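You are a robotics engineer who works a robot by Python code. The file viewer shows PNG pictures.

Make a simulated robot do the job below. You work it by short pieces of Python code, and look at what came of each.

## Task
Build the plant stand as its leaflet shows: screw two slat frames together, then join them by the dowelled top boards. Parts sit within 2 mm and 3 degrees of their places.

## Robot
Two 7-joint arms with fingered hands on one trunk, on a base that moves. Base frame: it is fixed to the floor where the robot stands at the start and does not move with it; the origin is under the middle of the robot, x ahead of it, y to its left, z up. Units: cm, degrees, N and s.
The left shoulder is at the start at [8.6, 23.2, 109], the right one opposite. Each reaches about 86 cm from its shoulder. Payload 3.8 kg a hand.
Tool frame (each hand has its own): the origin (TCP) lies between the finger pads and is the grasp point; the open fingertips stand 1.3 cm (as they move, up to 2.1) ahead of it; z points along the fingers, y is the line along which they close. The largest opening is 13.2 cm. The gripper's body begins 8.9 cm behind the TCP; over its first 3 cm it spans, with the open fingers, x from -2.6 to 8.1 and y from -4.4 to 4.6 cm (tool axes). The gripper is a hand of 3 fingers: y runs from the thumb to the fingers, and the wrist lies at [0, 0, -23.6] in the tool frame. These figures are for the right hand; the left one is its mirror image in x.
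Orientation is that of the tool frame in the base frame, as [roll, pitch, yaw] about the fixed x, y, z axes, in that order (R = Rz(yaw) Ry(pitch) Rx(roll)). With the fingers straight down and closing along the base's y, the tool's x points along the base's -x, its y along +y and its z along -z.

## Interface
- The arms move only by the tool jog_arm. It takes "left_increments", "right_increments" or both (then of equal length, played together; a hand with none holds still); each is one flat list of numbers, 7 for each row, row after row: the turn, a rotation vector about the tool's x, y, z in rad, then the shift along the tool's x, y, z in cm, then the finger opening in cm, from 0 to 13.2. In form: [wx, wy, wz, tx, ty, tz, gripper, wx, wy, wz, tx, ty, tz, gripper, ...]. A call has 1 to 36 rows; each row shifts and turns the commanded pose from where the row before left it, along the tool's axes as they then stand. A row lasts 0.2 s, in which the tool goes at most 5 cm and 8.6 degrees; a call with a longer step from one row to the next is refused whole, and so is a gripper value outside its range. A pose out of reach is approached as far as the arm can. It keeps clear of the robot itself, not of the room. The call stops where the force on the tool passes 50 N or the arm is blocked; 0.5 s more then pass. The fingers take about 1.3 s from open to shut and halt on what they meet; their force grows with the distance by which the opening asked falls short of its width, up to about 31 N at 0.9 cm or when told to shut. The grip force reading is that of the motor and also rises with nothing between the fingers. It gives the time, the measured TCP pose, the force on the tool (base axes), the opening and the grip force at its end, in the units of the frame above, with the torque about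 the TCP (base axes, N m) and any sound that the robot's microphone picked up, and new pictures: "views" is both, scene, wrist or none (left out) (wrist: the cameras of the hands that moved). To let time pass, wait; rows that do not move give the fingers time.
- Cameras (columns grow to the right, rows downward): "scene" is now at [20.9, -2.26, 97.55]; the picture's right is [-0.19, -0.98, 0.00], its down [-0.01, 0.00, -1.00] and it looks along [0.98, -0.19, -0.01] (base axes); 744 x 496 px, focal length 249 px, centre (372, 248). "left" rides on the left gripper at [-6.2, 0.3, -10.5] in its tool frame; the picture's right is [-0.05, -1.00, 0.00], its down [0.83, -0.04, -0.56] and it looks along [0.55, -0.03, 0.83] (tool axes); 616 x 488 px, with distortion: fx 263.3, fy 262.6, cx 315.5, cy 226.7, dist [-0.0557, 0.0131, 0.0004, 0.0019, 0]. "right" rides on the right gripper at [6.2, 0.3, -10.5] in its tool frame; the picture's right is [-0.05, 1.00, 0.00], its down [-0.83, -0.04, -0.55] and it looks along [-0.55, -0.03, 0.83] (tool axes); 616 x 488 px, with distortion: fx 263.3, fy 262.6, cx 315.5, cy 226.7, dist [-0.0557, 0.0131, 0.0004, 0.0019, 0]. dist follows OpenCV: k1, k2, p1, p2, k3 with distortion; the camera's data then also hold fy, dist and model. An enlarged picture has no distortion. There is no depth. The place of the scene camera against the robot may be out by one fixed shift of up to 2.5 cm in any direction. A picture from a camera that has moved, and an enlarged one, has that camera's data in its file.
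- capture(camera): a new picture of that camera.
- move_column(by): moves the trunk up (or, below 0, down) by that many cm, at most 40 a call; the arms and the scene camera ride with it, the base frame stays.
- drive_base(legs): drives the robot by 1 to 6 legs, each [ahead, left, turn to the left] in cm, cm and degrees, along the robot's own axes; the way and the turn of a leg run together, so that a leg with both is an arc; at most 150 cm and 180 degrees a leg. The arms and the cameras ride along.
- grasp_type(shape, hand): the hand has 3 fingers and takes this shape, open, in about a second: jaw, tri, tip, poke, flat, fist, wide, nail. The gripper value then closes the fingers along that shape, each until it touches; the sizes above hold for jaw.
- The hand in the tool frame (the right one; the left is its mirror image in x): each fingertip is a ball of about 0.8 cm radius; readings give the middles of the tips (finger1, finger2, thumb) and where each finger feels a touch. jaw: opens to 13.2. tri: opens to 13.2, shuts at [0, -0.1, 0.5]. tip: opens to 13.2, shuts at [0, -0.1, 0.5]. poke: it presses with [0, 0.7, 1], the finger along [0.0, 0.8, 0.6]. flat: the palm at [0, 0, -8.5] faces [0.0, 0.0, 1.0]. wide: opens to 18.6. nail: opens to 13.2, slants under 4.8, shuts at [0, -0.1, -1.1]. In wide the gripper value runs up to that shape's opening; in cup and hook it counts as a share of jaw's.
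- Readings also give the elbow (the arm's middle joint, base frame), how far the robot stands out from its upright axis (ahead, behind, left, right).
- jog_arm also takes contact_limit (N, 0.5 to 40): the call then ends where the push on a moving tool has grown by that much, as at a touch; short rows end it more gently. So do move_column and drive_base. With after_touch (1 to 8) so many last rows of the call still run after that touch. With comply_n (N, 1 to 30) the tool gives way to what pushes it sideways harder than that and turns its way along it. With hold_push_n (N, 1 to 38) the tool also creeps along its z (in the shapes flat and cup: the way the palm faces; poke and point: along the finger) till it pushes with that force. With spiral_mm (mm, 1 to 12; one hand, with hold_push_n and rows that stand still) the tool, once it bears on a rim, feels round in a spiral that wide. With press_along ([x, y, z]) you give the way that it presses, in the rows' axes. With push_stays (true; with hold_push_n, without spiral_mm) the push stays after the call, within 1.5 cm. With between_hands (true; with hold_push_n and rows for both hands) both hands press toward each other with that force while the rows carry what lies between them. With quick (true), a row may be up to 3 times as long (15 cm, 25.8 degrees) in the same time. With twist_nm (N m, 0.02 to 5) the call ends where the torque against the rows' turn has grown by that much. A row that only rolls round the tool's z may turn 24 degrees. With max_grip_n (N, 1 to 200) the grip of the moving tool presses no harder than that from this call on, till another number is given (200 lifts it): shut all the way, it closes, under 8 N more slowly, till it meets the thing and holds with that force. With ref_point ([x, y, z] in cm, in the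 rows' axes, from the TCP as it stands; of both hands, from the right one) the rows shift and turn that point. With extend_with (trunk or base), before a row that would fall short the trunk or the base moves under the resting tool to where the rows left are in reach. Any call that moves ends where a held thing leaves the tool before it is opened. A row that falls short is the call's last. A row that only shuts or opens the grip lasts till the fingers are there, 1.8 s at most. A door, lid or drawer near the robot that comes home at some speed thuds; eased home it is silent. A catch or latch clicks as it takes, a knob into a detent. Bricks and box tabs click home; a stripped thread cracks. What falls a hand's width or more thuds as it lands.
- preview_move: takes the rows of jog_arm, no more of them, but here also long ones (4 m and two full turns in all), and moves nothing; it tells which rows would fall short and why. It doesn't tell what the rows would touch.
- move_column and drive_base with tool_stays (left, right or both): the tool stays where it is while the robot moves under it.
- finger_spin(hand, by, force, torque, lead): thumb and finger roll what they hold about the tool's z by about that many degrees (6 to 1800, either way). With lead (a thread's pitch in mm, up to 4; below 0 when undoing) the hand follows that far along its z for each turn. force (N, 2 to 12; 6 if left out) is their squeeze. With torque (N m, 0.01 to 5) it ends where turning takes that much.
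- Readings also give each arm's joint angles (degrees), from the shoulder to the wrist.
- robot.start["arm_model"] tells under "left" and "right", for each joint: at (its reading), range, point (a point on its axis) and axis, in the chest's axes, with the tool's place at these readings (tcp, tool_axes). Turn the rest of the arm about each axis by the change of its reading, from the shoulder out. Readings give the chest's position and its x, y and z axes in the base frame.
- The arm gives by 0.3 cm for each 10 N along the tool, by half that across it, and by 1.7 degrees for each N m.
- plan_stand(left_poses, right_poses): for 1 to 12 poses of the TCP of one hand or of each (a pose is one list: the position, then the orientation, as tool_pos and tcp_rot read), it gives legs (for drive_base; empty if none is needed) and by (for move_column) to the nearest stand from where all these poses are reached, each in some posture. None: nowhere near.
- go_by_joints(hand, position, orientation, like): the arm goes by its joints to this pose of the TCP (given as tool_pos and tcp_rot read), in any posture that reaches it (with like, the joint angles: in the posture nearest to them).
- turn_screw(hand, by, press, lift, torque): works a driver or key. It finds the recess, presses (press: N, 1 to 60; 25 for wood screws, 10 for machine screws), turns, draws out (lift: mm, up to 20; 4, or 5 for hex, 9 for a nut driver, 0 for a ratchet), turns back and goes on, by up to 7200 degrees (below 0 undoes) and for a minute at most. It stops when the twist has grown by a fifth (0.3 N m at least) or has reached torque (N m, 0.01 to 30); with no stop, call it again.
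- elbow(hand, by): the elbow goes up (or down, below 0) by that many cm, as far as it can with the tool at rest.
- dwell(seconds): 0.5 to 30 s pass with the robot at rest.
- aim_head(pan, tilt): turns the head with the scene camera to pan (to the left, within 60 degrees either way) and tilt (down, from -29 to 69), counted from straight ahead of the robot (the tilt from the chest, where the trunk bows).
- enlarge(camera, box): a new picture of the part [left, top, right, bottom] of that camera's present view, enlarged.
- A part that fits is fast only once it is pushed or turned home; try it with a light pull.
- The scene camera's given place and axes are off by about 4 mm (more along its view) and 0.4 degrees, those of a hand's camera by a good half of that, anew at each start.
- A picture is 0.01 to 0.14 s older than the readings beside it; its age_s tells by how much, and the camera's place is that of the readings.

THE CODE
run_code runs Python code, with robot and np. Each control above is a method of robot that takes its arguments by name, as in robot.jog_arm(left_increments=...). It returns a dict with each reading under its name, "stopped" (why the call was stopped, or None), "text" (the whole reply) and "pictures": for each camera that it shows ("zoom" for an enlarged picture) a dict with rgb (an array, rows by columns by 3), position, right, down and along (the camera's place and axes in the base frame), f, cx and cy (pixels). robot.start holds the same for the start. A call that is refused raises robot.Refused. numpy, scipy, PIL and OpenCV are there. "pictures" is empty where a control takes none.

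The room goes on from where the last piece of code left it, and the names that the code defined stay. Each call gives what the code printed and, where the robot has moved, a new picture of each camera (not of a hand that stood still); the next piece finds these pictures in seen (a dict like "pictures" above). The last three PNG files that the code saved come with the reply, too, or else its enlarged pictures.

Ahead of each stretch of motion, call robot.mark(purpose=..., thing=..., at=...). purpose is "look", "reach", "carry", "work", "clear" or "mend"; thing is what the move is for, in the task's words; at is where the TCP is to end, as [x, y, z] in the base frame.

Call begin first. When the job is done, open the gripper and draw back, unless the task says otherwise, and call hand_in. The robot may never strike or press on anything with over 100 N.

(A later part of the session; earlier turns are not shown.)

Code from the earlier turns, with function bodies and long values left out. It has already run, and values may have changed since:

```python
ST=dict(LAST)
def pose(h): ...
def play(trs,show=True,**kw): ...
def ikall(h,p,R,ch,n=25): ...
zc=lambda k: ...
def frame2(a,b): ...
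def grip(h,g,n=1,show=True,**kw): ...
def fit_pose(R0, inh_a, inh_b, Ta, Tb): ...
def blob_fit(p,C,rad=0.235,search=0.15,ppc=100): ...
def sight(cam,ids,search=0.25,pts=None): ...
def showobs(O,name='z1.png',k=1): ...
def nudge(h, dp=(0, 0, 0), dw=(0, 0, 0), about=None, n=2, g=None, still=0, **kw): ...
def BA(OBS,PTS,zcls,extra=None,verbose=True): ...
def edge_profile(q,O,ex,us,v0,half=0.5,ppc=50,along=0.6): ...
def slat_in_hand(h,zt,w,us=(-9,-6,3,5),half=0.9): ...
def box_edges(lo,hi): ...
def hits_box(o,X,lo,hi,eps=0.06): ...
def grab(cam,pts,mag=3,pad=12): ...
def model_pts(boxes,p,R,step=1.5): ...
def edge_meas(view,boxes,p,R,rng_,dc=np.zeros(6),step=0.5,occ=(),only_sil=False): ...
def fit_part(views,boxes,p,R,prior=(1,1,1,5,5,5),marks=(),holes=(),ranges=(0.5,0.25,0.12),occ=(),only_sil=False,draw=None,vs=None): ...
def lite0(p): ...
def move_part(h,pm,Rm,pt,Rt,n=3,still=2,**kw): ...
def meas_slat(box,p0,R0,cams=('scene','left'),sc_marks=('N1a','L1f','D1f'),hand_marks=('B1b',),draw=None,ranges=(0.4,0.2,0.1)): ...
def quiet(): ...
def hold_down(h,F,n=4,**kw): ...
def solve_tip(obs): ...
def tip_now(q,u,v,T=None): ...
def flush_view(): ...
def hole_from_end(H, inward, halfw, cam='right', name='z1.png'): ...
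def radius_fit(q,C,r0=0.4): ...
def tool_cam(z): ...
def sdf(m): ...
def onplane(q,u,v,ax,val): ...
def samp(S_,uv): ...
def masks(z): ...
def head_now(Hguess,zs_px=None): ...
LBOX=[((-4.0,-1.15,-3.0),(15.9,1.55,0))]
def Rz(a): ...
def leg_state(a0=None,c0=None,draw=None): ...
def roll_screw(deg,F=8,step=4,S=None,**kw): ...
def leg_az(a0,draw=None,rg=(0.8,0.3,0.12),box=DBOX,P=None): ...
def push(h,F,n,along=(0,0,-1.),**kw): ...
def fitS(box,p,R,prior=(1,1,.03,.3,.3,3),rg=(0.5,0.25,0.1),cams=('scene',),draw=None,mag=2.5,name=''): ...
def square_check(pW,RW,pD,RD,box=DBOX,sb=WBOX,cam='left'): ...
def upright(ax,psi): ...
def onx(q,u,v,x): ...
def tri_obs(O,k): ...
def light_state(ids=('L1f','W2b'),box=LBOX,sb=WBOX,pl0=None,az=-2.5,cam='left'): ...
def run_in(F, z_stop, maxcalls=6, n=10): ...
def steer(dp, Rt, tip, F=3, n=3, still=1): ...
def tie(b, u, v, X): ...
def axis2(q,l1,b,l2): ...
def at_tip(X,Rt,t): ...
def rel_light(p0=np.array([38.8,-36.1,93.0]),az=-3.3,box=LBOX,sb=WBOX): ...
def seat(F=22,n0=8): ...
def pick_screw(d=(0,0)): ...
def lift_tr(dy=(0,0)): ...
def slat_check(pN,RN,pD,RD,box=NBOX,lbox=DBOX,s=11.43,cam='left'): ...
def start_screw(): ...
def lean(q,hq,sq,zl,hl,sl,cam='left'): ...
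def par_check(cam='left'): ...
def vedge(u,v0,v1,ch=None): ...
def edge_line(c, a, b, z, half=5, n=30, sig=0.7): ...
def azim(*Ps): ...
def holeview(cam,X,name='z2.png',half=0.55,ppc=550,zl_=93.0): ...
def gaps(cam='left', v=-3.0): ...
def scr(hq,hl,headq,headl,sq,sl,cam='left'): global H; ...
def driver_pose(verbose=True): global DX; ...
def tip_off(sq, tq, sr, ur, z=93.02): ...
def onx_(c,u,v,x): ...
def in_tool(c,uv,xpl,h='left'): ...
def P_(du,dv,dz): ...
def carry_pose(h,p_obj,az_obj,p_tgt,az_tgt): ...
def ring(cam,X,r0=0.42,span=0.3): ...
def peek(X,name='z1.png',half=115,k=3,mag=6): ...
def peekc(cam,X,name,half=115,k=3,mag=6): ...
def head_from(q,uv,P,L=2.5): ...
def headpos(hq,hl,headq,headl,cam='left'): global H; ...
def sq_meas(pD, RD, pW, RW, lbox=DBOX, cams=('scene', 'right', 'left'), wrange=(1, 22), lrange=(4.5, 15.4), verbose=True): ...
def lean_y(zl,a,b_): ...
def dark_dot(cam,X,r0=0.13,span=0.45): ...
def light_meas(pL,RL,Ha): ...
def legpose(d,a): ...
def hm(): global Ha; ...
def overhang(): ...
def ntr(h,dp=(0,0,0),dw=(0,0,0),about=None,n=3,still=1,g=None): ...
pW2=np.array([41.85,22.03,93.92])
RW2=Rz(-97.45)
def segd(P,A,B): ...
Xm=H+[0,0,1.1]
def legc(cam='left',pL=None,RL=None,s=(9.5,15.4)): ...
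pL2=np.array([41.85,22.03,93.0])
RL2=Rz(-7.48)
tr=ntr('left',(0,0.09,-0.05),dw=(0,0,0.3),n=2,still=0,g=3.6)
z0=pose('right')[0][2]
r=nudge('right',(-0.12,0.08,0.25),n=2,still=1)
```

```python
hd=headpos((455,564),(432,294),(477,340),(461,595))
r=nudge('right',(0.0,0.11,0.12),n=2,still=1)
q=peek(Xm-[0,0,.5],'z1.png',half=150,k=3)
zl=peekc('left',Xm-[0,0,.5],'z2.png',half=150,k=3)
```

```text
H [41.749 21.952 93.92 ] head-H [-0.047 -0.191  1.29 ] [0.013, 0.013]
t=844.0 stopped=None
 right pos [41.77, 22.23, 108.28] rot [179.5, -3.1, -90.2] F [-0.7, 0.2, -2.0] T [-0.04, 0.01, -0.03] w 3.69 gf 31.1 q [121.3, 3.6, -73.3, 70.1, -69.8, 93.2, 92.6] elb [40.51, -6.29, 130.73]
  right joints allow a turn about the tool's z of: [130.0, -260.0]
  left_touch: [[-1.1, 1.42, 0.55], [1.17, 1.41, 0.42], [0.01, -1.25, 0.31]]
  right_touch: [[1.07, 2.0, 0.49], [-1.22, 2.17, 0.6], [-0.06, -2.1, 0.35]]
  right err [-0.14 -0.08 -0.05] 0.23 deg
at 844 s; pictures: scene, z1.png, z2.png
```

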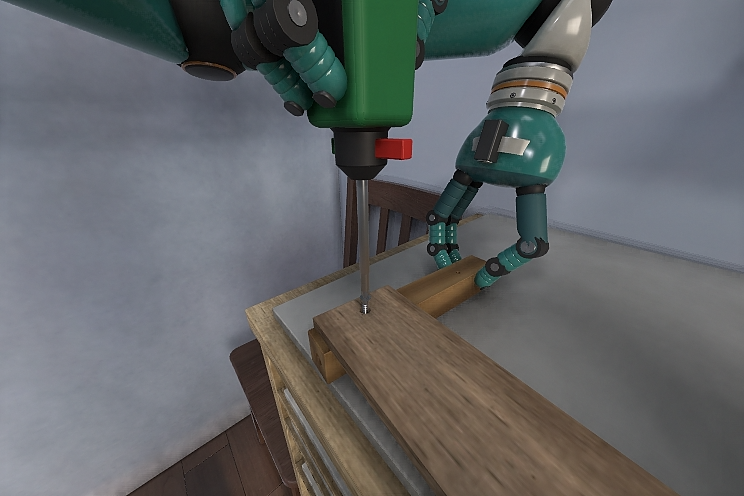

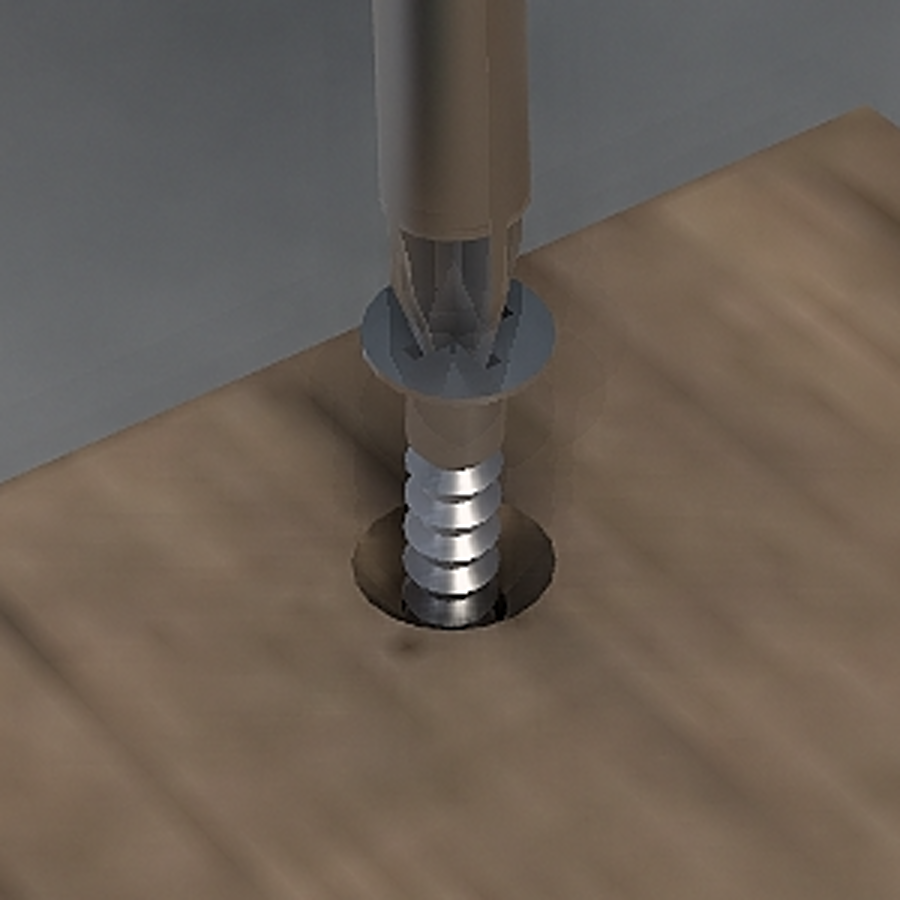

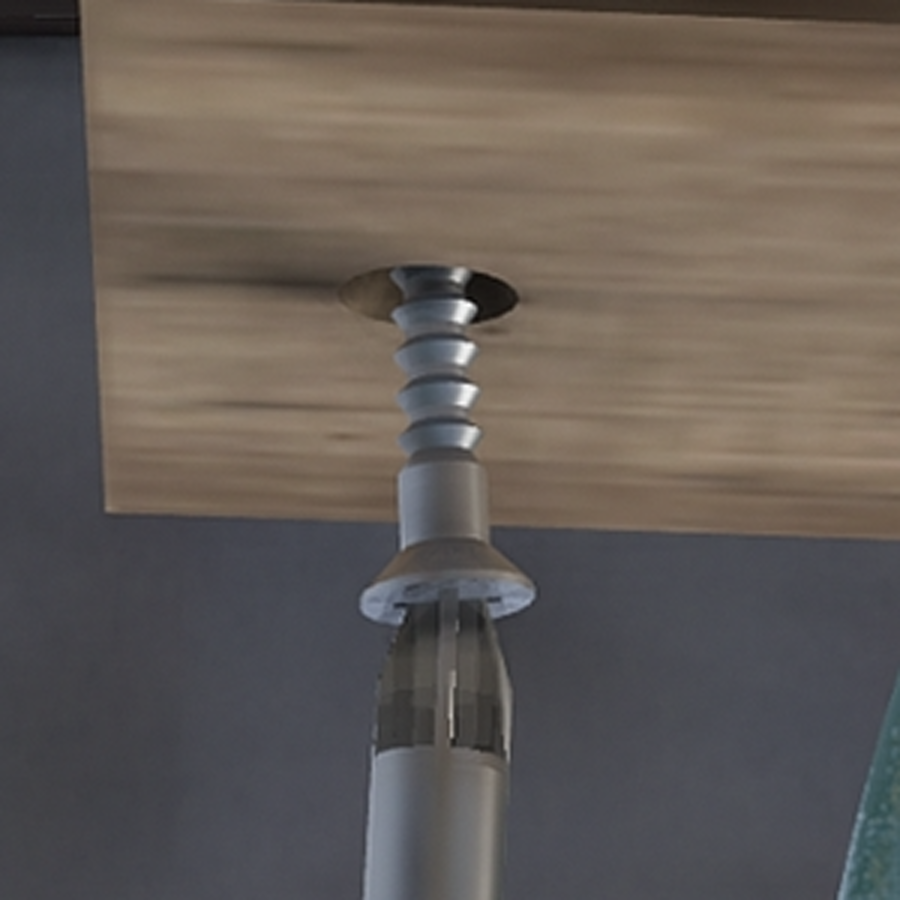

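```python
hd,a=scr((454,563),(429,296),(459,340),(448,598),(451,600),(432,290))
print(ST['text'])
```

```text
H [41.75  21.966 93.92 ] head [-0.091 -0.14   1.279] [0.013, 0.013] axis [-0.038 -0.091  0.995] point [ 0.002  0.088 -1.208]
time_s: 844.0
left_tool_pos: [55.13, 20.3, 92.7]
left_tcp_rot: [-179.9, -14.5, 173.7]
left_force: [-0.6, -0.9, -0.1]
left_wrist_torque: [0.03, 0.02, -0.02]
left_grip_width: 2.41
left_grasp_force: 30.7
left_shape: jaw
left_fingertips: [[-1.14, 1.92, 0.44], [1.12, 1.87, 0.53], [-0.03, -1.77, 0.28]]
left_touch: [[-1.1, 1.42, 0.55], [1.17, 1.41, 0.42], [0.01, -1.25, 0.31]]
left_joint angles: [75.4, 49.0, -62.0, 89.2, -87.2, 101.6, -41.3]
left_elbow: [41.24, 42.17, 115.19]
right_tool_pos: [41.77, 22.23, 108.28]
right_tcp_rot: [179.5, -3.1, -90.2]
right_force: [-0.7, 0.2, -2.0]
right_wrist_torque: [-0.04, 0.01, -0.03]
right_grip_width: 3.69
right_grasp_force: 31.1
right_shape: jaw
right_fingertips: [[1.2, 2.53, 0.45], [-1.21, 2.8, 0.58], [0.03, -2.58, 0.25]]
right_touch: [[1.07, 2.0, 0.49], [-1.22, 2.17, 0.6], [-0.06, -2.1, 0.35]]
right_joint angles: [121.3, 3.6, -73.3, 70.1, -69.8, 93.2, 92.6]
right_elbow: [40.51, -6.29, 130.73]
right joints allow a turn about the tool's z of: [130.0, -260.0]
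trunk travel left (down, up): [-48.3, -0.2]
robot x, y, heading: [11.29, 1.86, 0.2]
stands out: [55.7, 28.0, 46.8, 31.6]
chest position: [9.36, 2.02, 118.44]
chest axes: [[0.9936, 0.004, -0.1129], [-0.0041, 1.0, -0.0001], [0.1129, 0.0006, 0.9936]]
head pan, tilt: [45.8, 26.0]
at 844 s; pictures: none, as the robot has not moved
```

```python
r=play({'right':ntr('right',(0.08,0.17,0.03),n=2),'left':ntr('left',(0,0,-0.35),n=2)})
q=peek(Xm-[0,0,.5],'z1.png',half=150,k=3)
zl=peekc('left',Xm-[0,0,.5],'z2.png',half=150,k=3)
```

```text
t=844.9 stopped=None
 right pos [41.88, 22.5, 108.31] rot [179.6, -3.0, -90.2] F [0.3, -0.3, -2.3] T [0.0, 0.03, -0.01] w 3.69 gf 30.7 q [121.3, 3.2, -73.3, 69.2, -69.9, 93.2, 92.2] elb [40.37, -6.29, 130.64]
 left pos [55.26, 20.31, 92.64] rot [-180.0, -14.5, 173.8] F [-0.1, 1.1, 3.3] T [0.09, 0.0, -0.05] w 2.46 gf 31.0 q [75.3, 48.9, -62.0, 89.1, -87.4, 101.5, -41.3] elb [41.24, 42.17, 115.19]
  left joints allow a turn about the tool's z of: [130.0, -210.0]
  right joints allow a turn about the tool's z of: [130.0, -260.0]
  left_touch: [[-1.11, 1.36, 0.44], [1.11, 1.4, 0.45], [-0.04, -1.32, 0.29]]
  right_touch: [[1.12, 2.01, 0.52], [-1.17, 2.18, 0.6], [-0.05, -2.13, 0.36]]
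  right err [0.03 0.1  0.  ] 0.14 deg
  left err [0.13 0.01 0.29] 0.12 deg
at 845 s; pictures: scene, z1.png, z2.png
```

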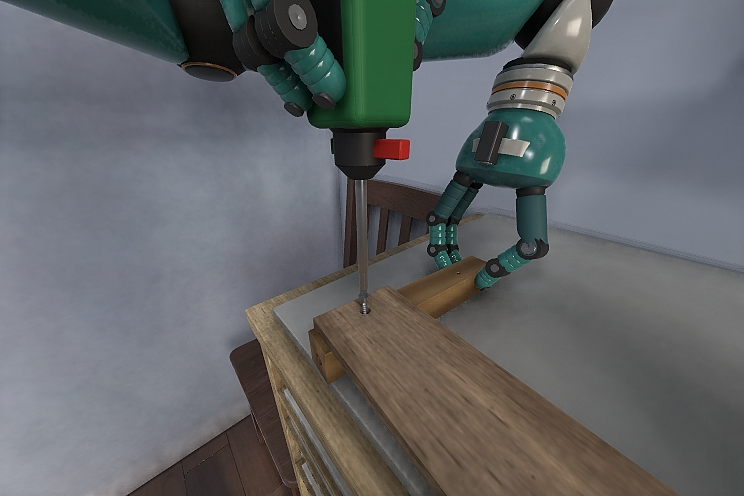

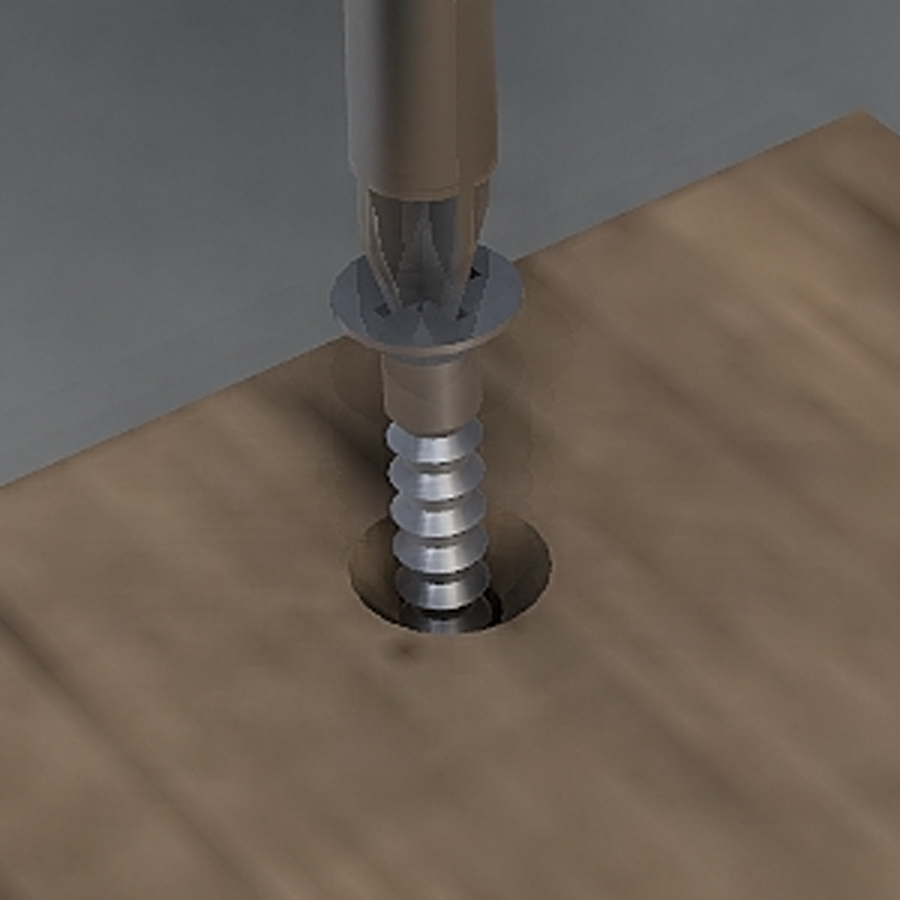

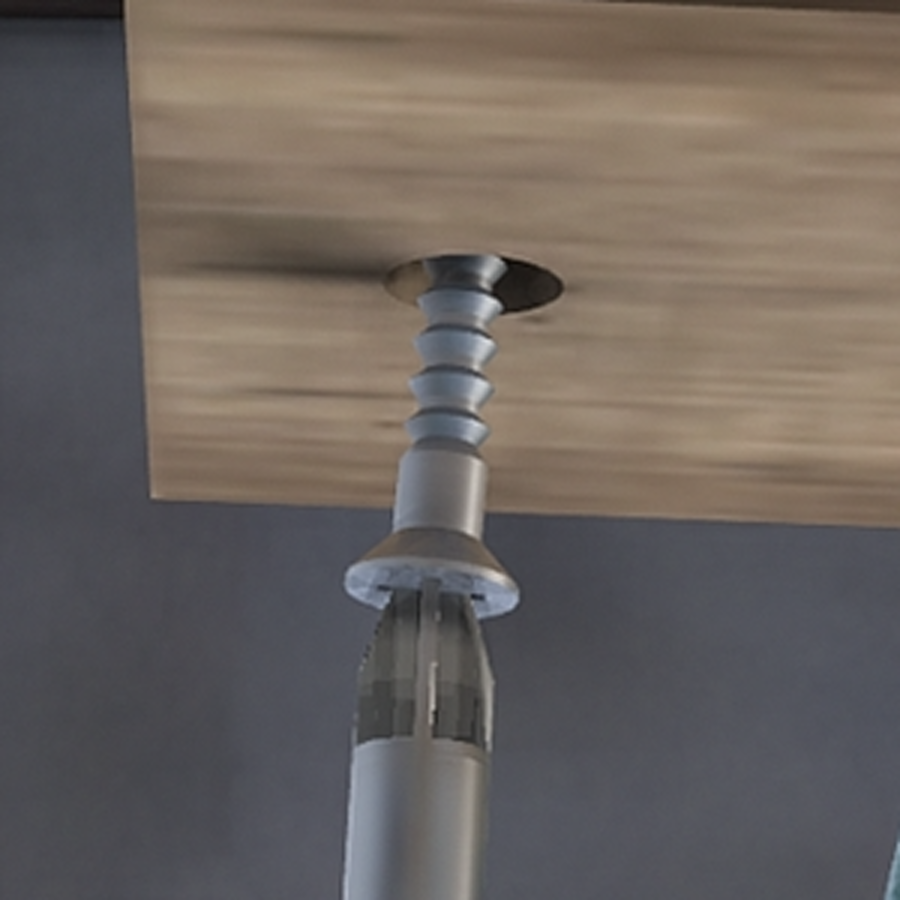

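```python
hd,a=scr((450,569),(474,285),(427,297),(432,588),(443,600),(463,280))
r=nudge('right',(0.02,-0.09,0.0),n=1,still=1)
q=peek(Xm-[0,0,.5],'z1.png',half=150,k=3)
zl=peekc('left',Xm-[0,0,.5],'z2.png',half=150,k=3)
```

```text
H [41.706 21.934 93.92 ] head [0.007 0.126 1.316] [0.003, 0.003] axis [0.008 0.055 0.998] point [-0.014 -0.013 -1.18 ]
t=845.6 stopped=None
 right pos [41.86, 22.31, 108.29] rot [179.6, -3.0, -90.2] F [-0.1, -0.2, -2.8] T [0.03, -0.02, 0.02] w 3.69 gf 31.6 q [121.3, 3.4, -73.3, 69.6, -69.9, 93.2, 92.4] elb [40.37, -6.29, 130.64]
  right joints allow a turn about the tool's z of: [130.0, -260.0]
  left_touch: [[-1.11, 1.41, 0.41], [1.19, 1.39, 0.39], [-0.04, -1.22, 0.27]]
  right_touch: [[0.99, 2.07, 0.53], [-1.14, 2.22, 0.67], [0.01, -2.02, 0.32]]
  right err [-0.04 -0.1  -0.02] 0.00 deg
at 846 s; pictures: scene, z1.png, z2.png
```

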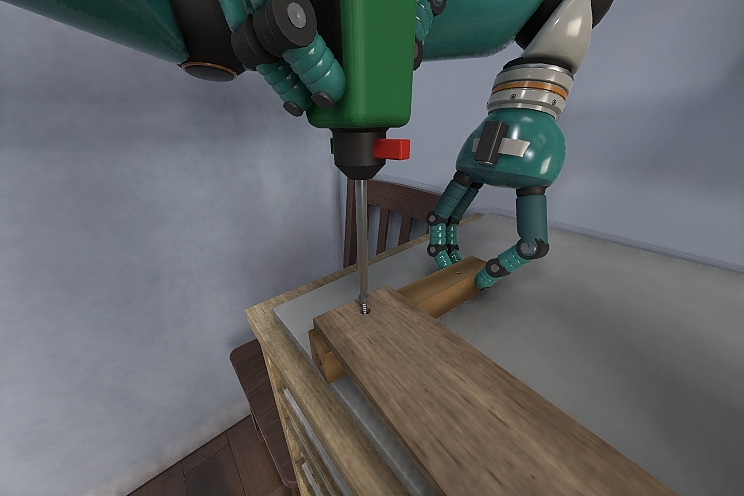

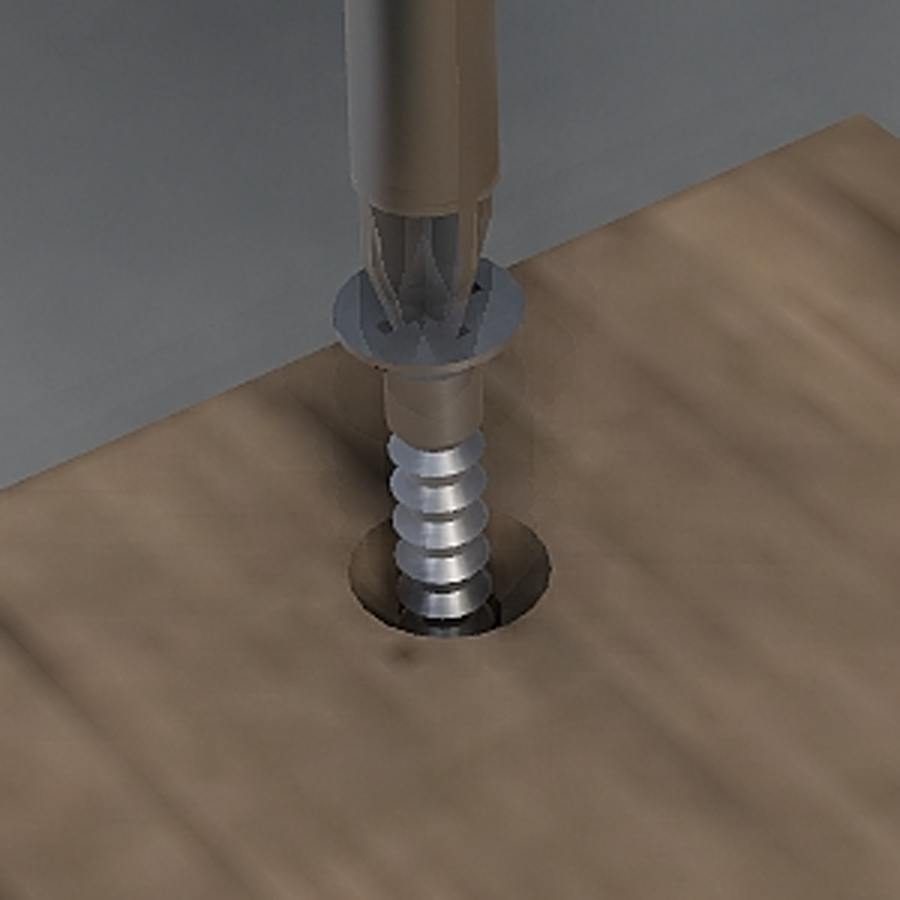

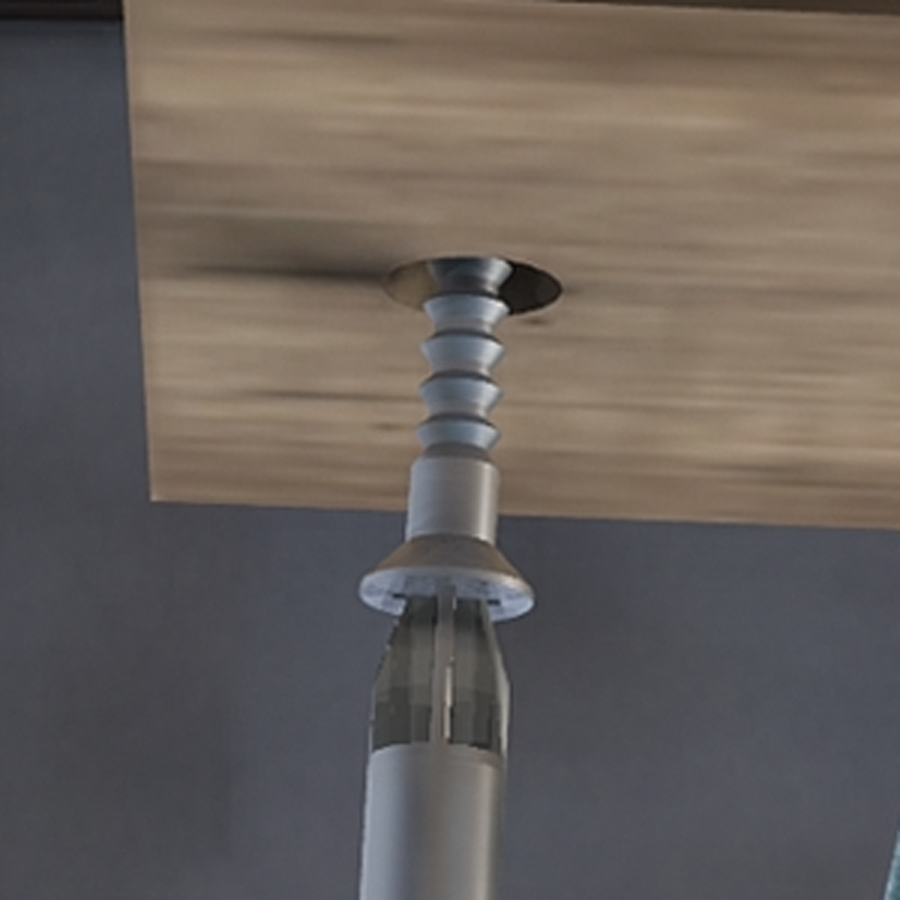

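```python
hd,a=scr((450,571),(473,286),(429,313),(447,594),(444,605),(469,282))
robot.mark(purpose='work',thing='screw 2 of frame 2',at=[41.86,22.3,106.9])
r=push('right',9,4); print(r['right_tool_pos'],r['right_force'],r['right_wrist_torque'],r['left_force'],r.get('heard'))
q=peek(Xm-[0,0,.5],'z1.png',half=150,k=3)
zl=peekc('left',Xm-[0,0,.5],'z2.png',half=150,k=3)
```

```text
H [41.702 21.937 93.92 ] head [-0.05   0.055  1.319] [0.008, 0.008] axis [-0.014  0.028  1.   ] point [-0.016 -0.014 -1.18 ]
[41.95, 22.3, 108.38] [0.0, -0.6, 6.3] [-0.04, -0.01, 0.07] [0.0, 1.2, 4.2] None
at 848 s; pictures: scene, z1.png, z2.png
```

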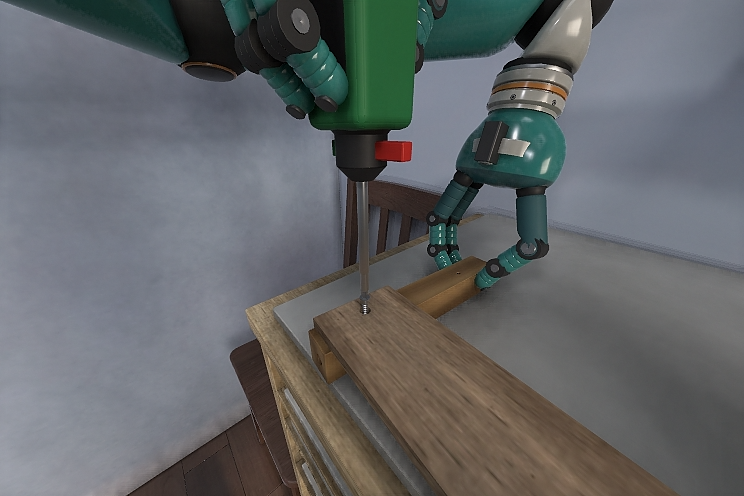

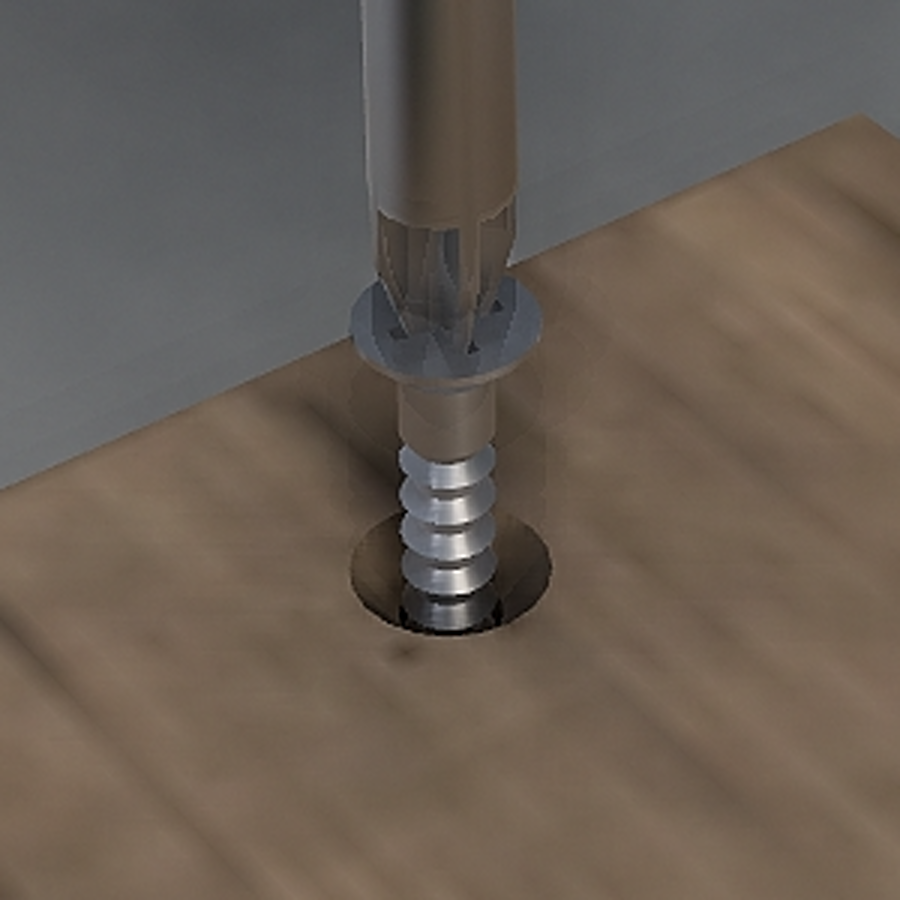

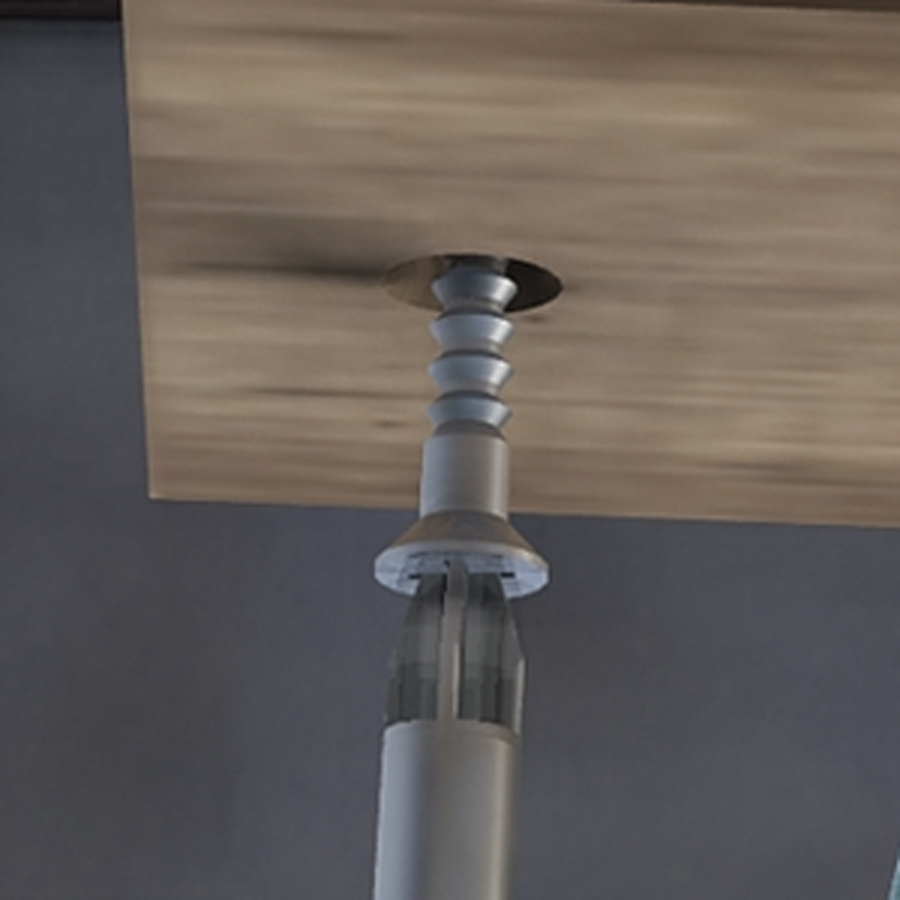

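```python
r=push('right',12,4); print(r['right_tool_pos'],r['right_force'],r['right_wrist_torque'],r['left_force'])
if r['right_wrist_torque'][2]>0.06:
    r=run_in(17,107.25,n=8)
q=peek(Xm-[0,0,.5],'z1.png',half=150,k=3)
o=sq_meas(pL2,RL2,pW2,RW2,lbox=LBOX,cams=('left','right'))
o=sq_meas(pL2+[-0.1,-0.1,0],RL2,pW2+[-0.1,-0.1,0],Rz(-97.6),lbox=LBOX,cams=('scene',))
zl=peekc('left',Xm-[0,0,.5],'z2.png',half=150,k=3)
```

```text
[41.93, 22.26, 108.06] [-0.3, 1.2, 7.1] [-0.02, 0.05, 0.12] [1.2, 0.4, 3.5]
852.6 [41.81, 22.33, 107.83] [-0.4, -0.5, 12.3] [-0.01, -0.08, 0.21] L [1.2, 1.0, 3.7] [0.06, -0.04, -0.07] None []
857.0 [41.92, 22.39, 107.35] [0.5, 0.7, 14.2] [-0.03, -0.06, 0.3] L [1.1, 0.6, 3.0] [0.04, -0.02, -0.03] None []
858.1 [42.03, 22.28, 107.11] [0.6, -0.8, 14.9] [-0.04, -0.1, 0.28] L [0.4, 0.9, 2.3] [0.02, -0.04, -0.09] None []
left {'L0': (-8.2, 10.9, 0.01, -0.05), 'L1': (-8.13, 8.8, 0.003, -0.11), 'W0': (82.5, 5.5, 0.003, 0.28), 'W1': (82.5, 20.9, 0.004, 0.17)}
right {'L0': (-8.26, 7.8, 0.002, -0.02), 'L1': (-8.24, 10.7, 0.003, -0.1), 'W0': (82.55, 3.0, 0.002, 0.17), 'W1': (82.53, 6.0, 0.002, 0.18)}
scene {'L0': (-8.22, 7.7, 0.003, -0.06), 'L1': (-8.24, 10.7, 0.002, -0.14), 'W0': (82.56, 9.0, 0.001, -0.09), 'W1': (82.57, 12.0, 0.001, -0.08)}
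at 860 s; pictures: scene, right, z1.png, z2.png
```

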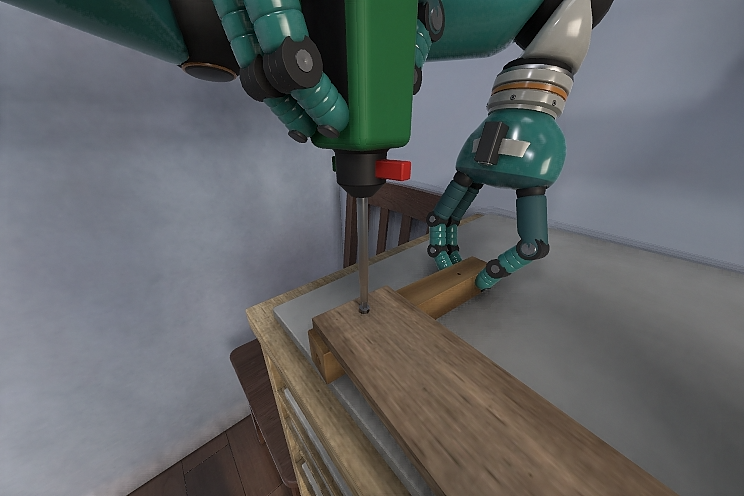

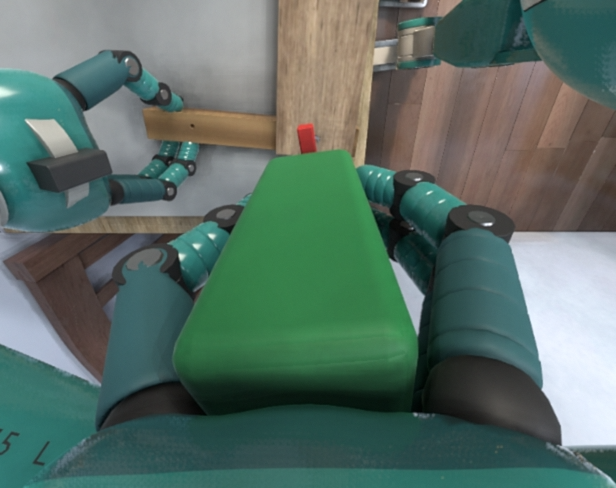

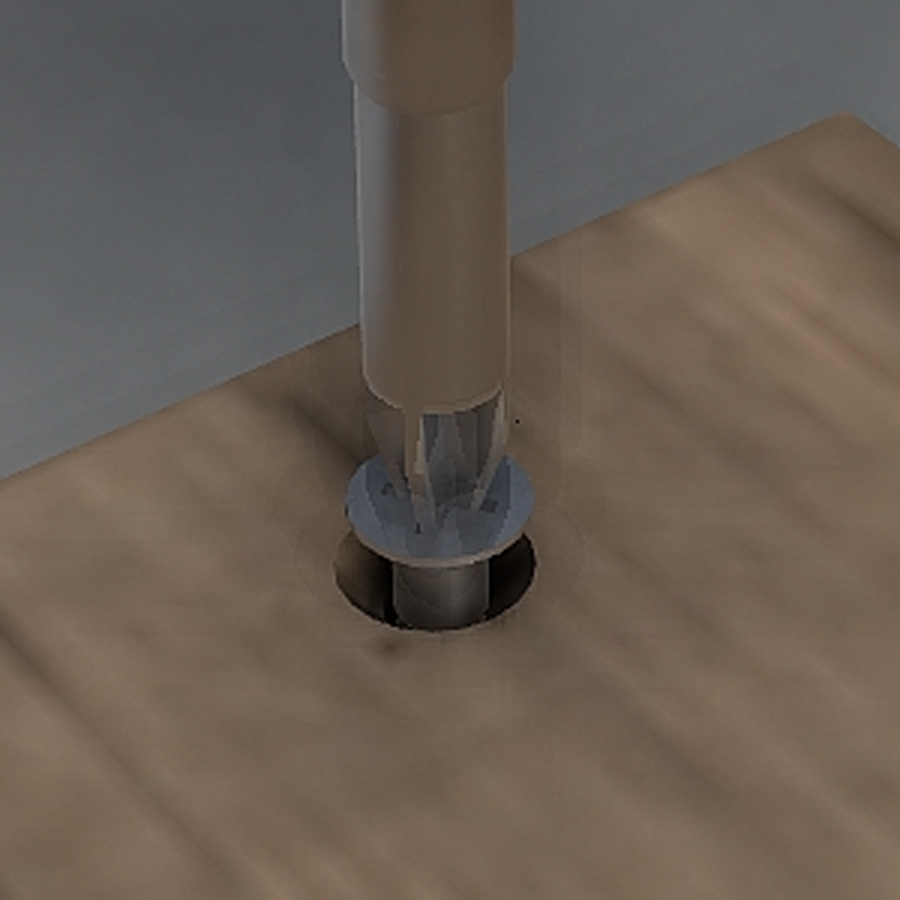

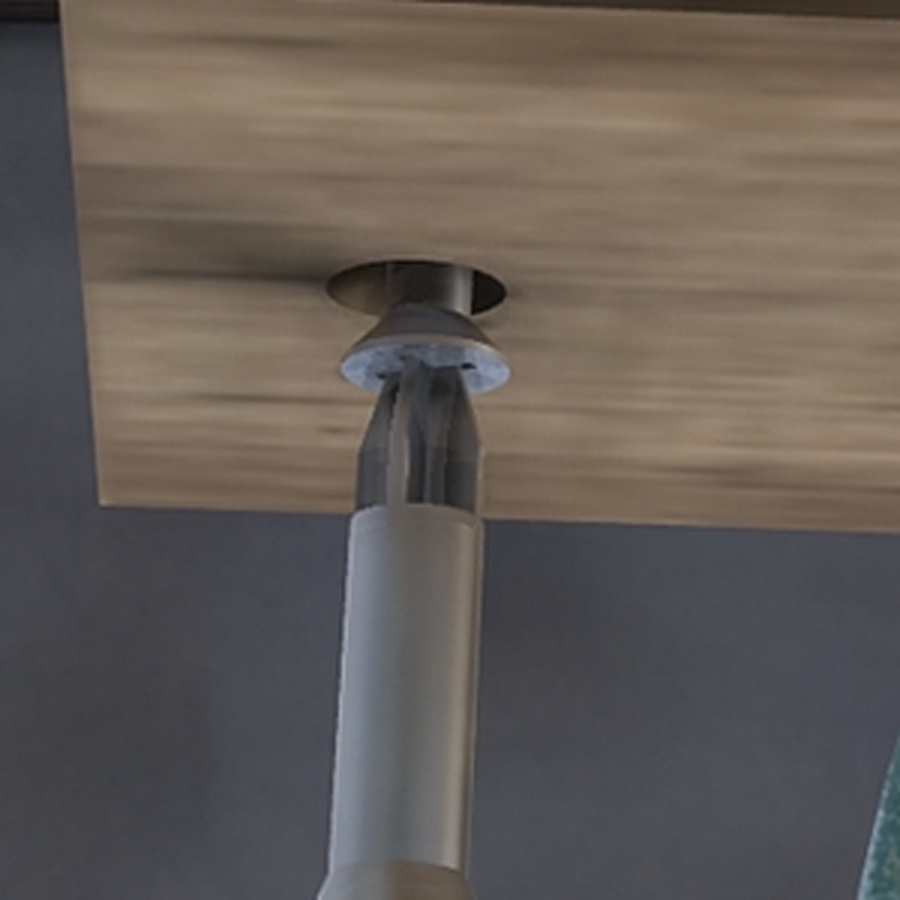

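```python
r=nudge('left',(0.04,0.36,0),dw=(0,0,0.8),n=2,still=1)
def sqm(cams=('left','right','scene')):
    for cam in cams:
        d=[-0.1,-0.1,0] if cam=='scene' else [0.1,0,0]
        o=sq_meas(pL2+d,RL2,pW2+d,RW2,lbox=LBOX,cams=(cam,),verbose=False)[cam]
        L=[(v[0],v[1]) for k,v in o.items() if k[0]=='L']; Wd=[(v[0],v[1]) for k,v in o.items() if k[0]=='W']
        if L and Wd:
            l=np.average([a for a,b in L],weights=[b*b for a,b in L]); w=np.average([a for a,b in Wd],weights=[b*b for a,b in Wd])-90
            print(cam,'leg %.2f slat %.2f diff %.2f'%(l,w,l-w))
        else: print(cam,o)
sqm(); zl=peekc('left',Xm-[0,0,.5],'z2.png',half=150,k=3)
```

```text
t=860.5 stopped=None
 left pos [55.31, 20.34, 92.52] rot [-179.5, -14.3, 173.8] F [-0.3, -4.3, 3.8] T [0.0, -0.03, -0.06] w 2.39 gf 30.7 q [75.1, 49.3, -61.9, 89.4, -87.3, 101.1, -41.4] elb [41.07, 42.21, 114.56]
  left joints allow a turn about the tool's z of: [130.0, -210.0]
  left_touch: [[-1.1, 1.22, 0.5], [1.17, 1.36, 0.37], [0.03, -1.45, 0.25]]
  right_touch: [[1.13, 1.97, 0.43], [-1.23, 2.18, 0.58], [0.04, -2.06, 0.32]]
  left err [ 0.21 -0.18 -0.05] 0.64 deg
left leg -7.64 slat -7.81 diff 0.17
right leg -8.10 slat -7.44 diff -0.66
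scene leg -8.10 slat -7.42 diff -0.68
at 861 s; pictures: scene, z2.png
```

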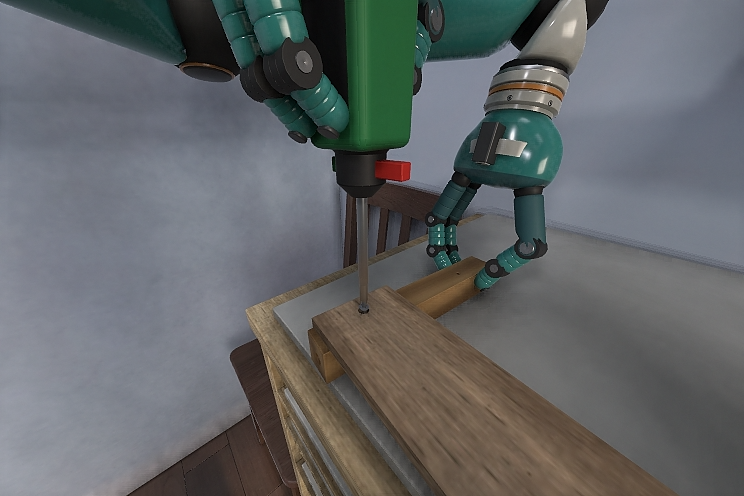

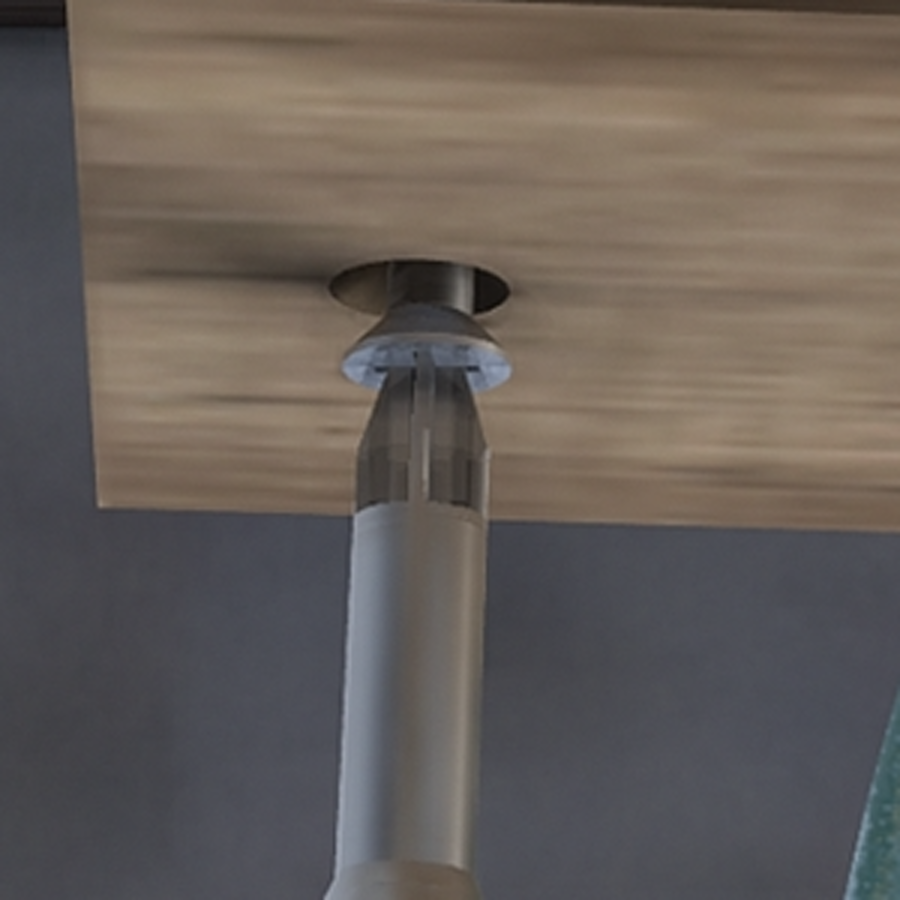

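```python
r=nudge('left',(0.0,0.24,0),n=2,still=1)
sqm(('right','scene')); zl=peekc('left',Xm-[0,0,.5],'z2.png',half=150,k=3)
```

```text
t=861.2 stopped=None
 left pos [55.3, 20.43, 92.56] rot [-179.4, -14.3, 173.8] F [-0.8, -4.7, 3.3] T [0.02, 0.0, 0.01] w 2.39 gf 31.2 q [74.9, 49.6, -61.8, 89.4, -87.2, 101.1, -41.6] elb [40.7, 42.09, 114.88]
  left joints allow a turn about the tool's z of: [130.0, -210.0]
  left_touch: [[-1.1, 1.28, 0.5], [1.22, 1.3, 0.42], [0.02, -1.39, 0.3]]
  right_touch: [[1.15, 1.97, 0.52], [-1.17, 2.16, 0.58], [0.04, -2.08, 0.32]]
  left err [-0.01 -0.15  0.04] 0.10 deg
right leg -7.59 slat -7.43 diff -0.17
scene leg -7.60 slat -7.44 diff -0.16
at 862 s; pictures: scene, z2.png
```

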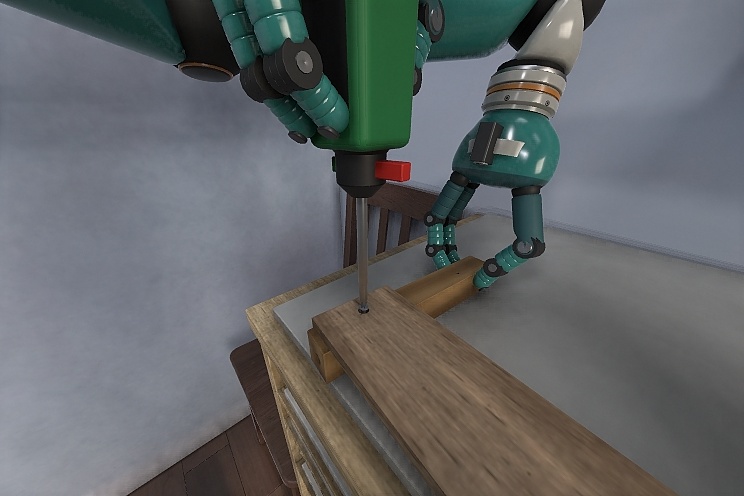

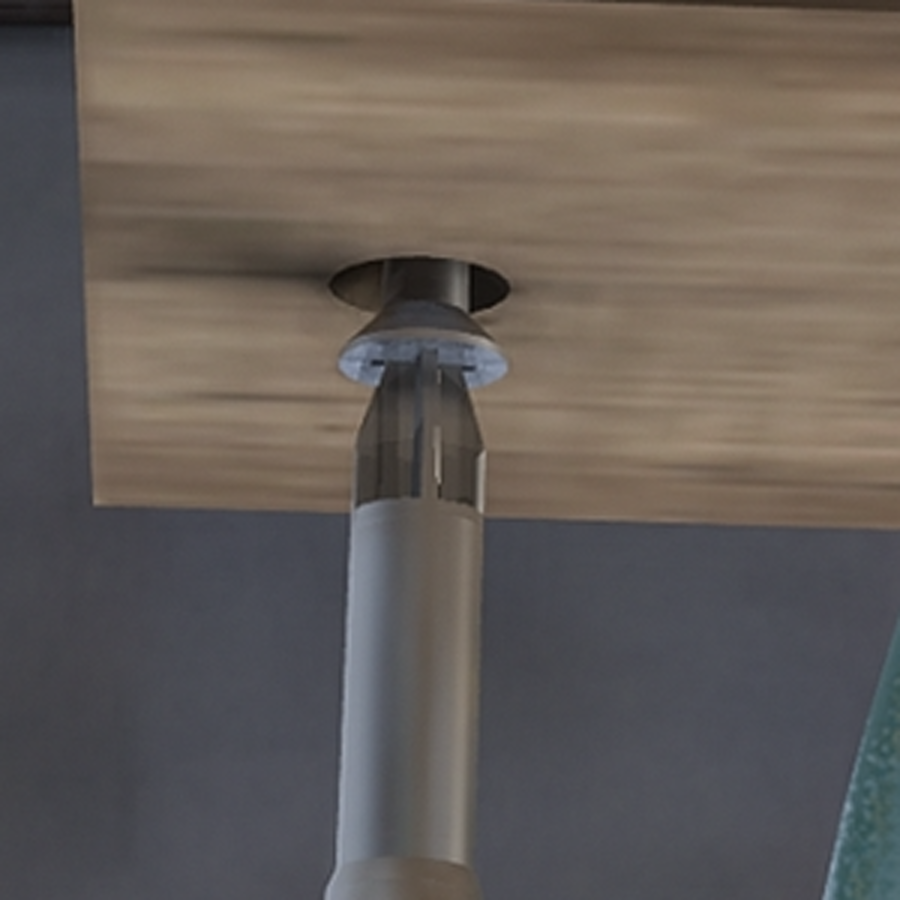

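```python
r=seat(25,n0=10)
sqm(('right','scene')); q=peek(Xm-[0,0,.8],'z1.png',half=150,k=3); zl=peekc('left',Xm-[0,0,.8],'z2.png',half=150,k=3)
```

```text
864.0 [42.05, 22.22, 106.74] [1.0, 0.0, 18.2] [0.03, -0.15, 0.44] L [0.1, -4.0, 3.3] [-0.03, -0.01, -0.02] None []
right leg -7.63 slat -7.47 diff -0.16
scene leg -7.57 slat -7.37 diff -0.20
at 864 s; pictures: scene, right, z1.png, z2.png
```

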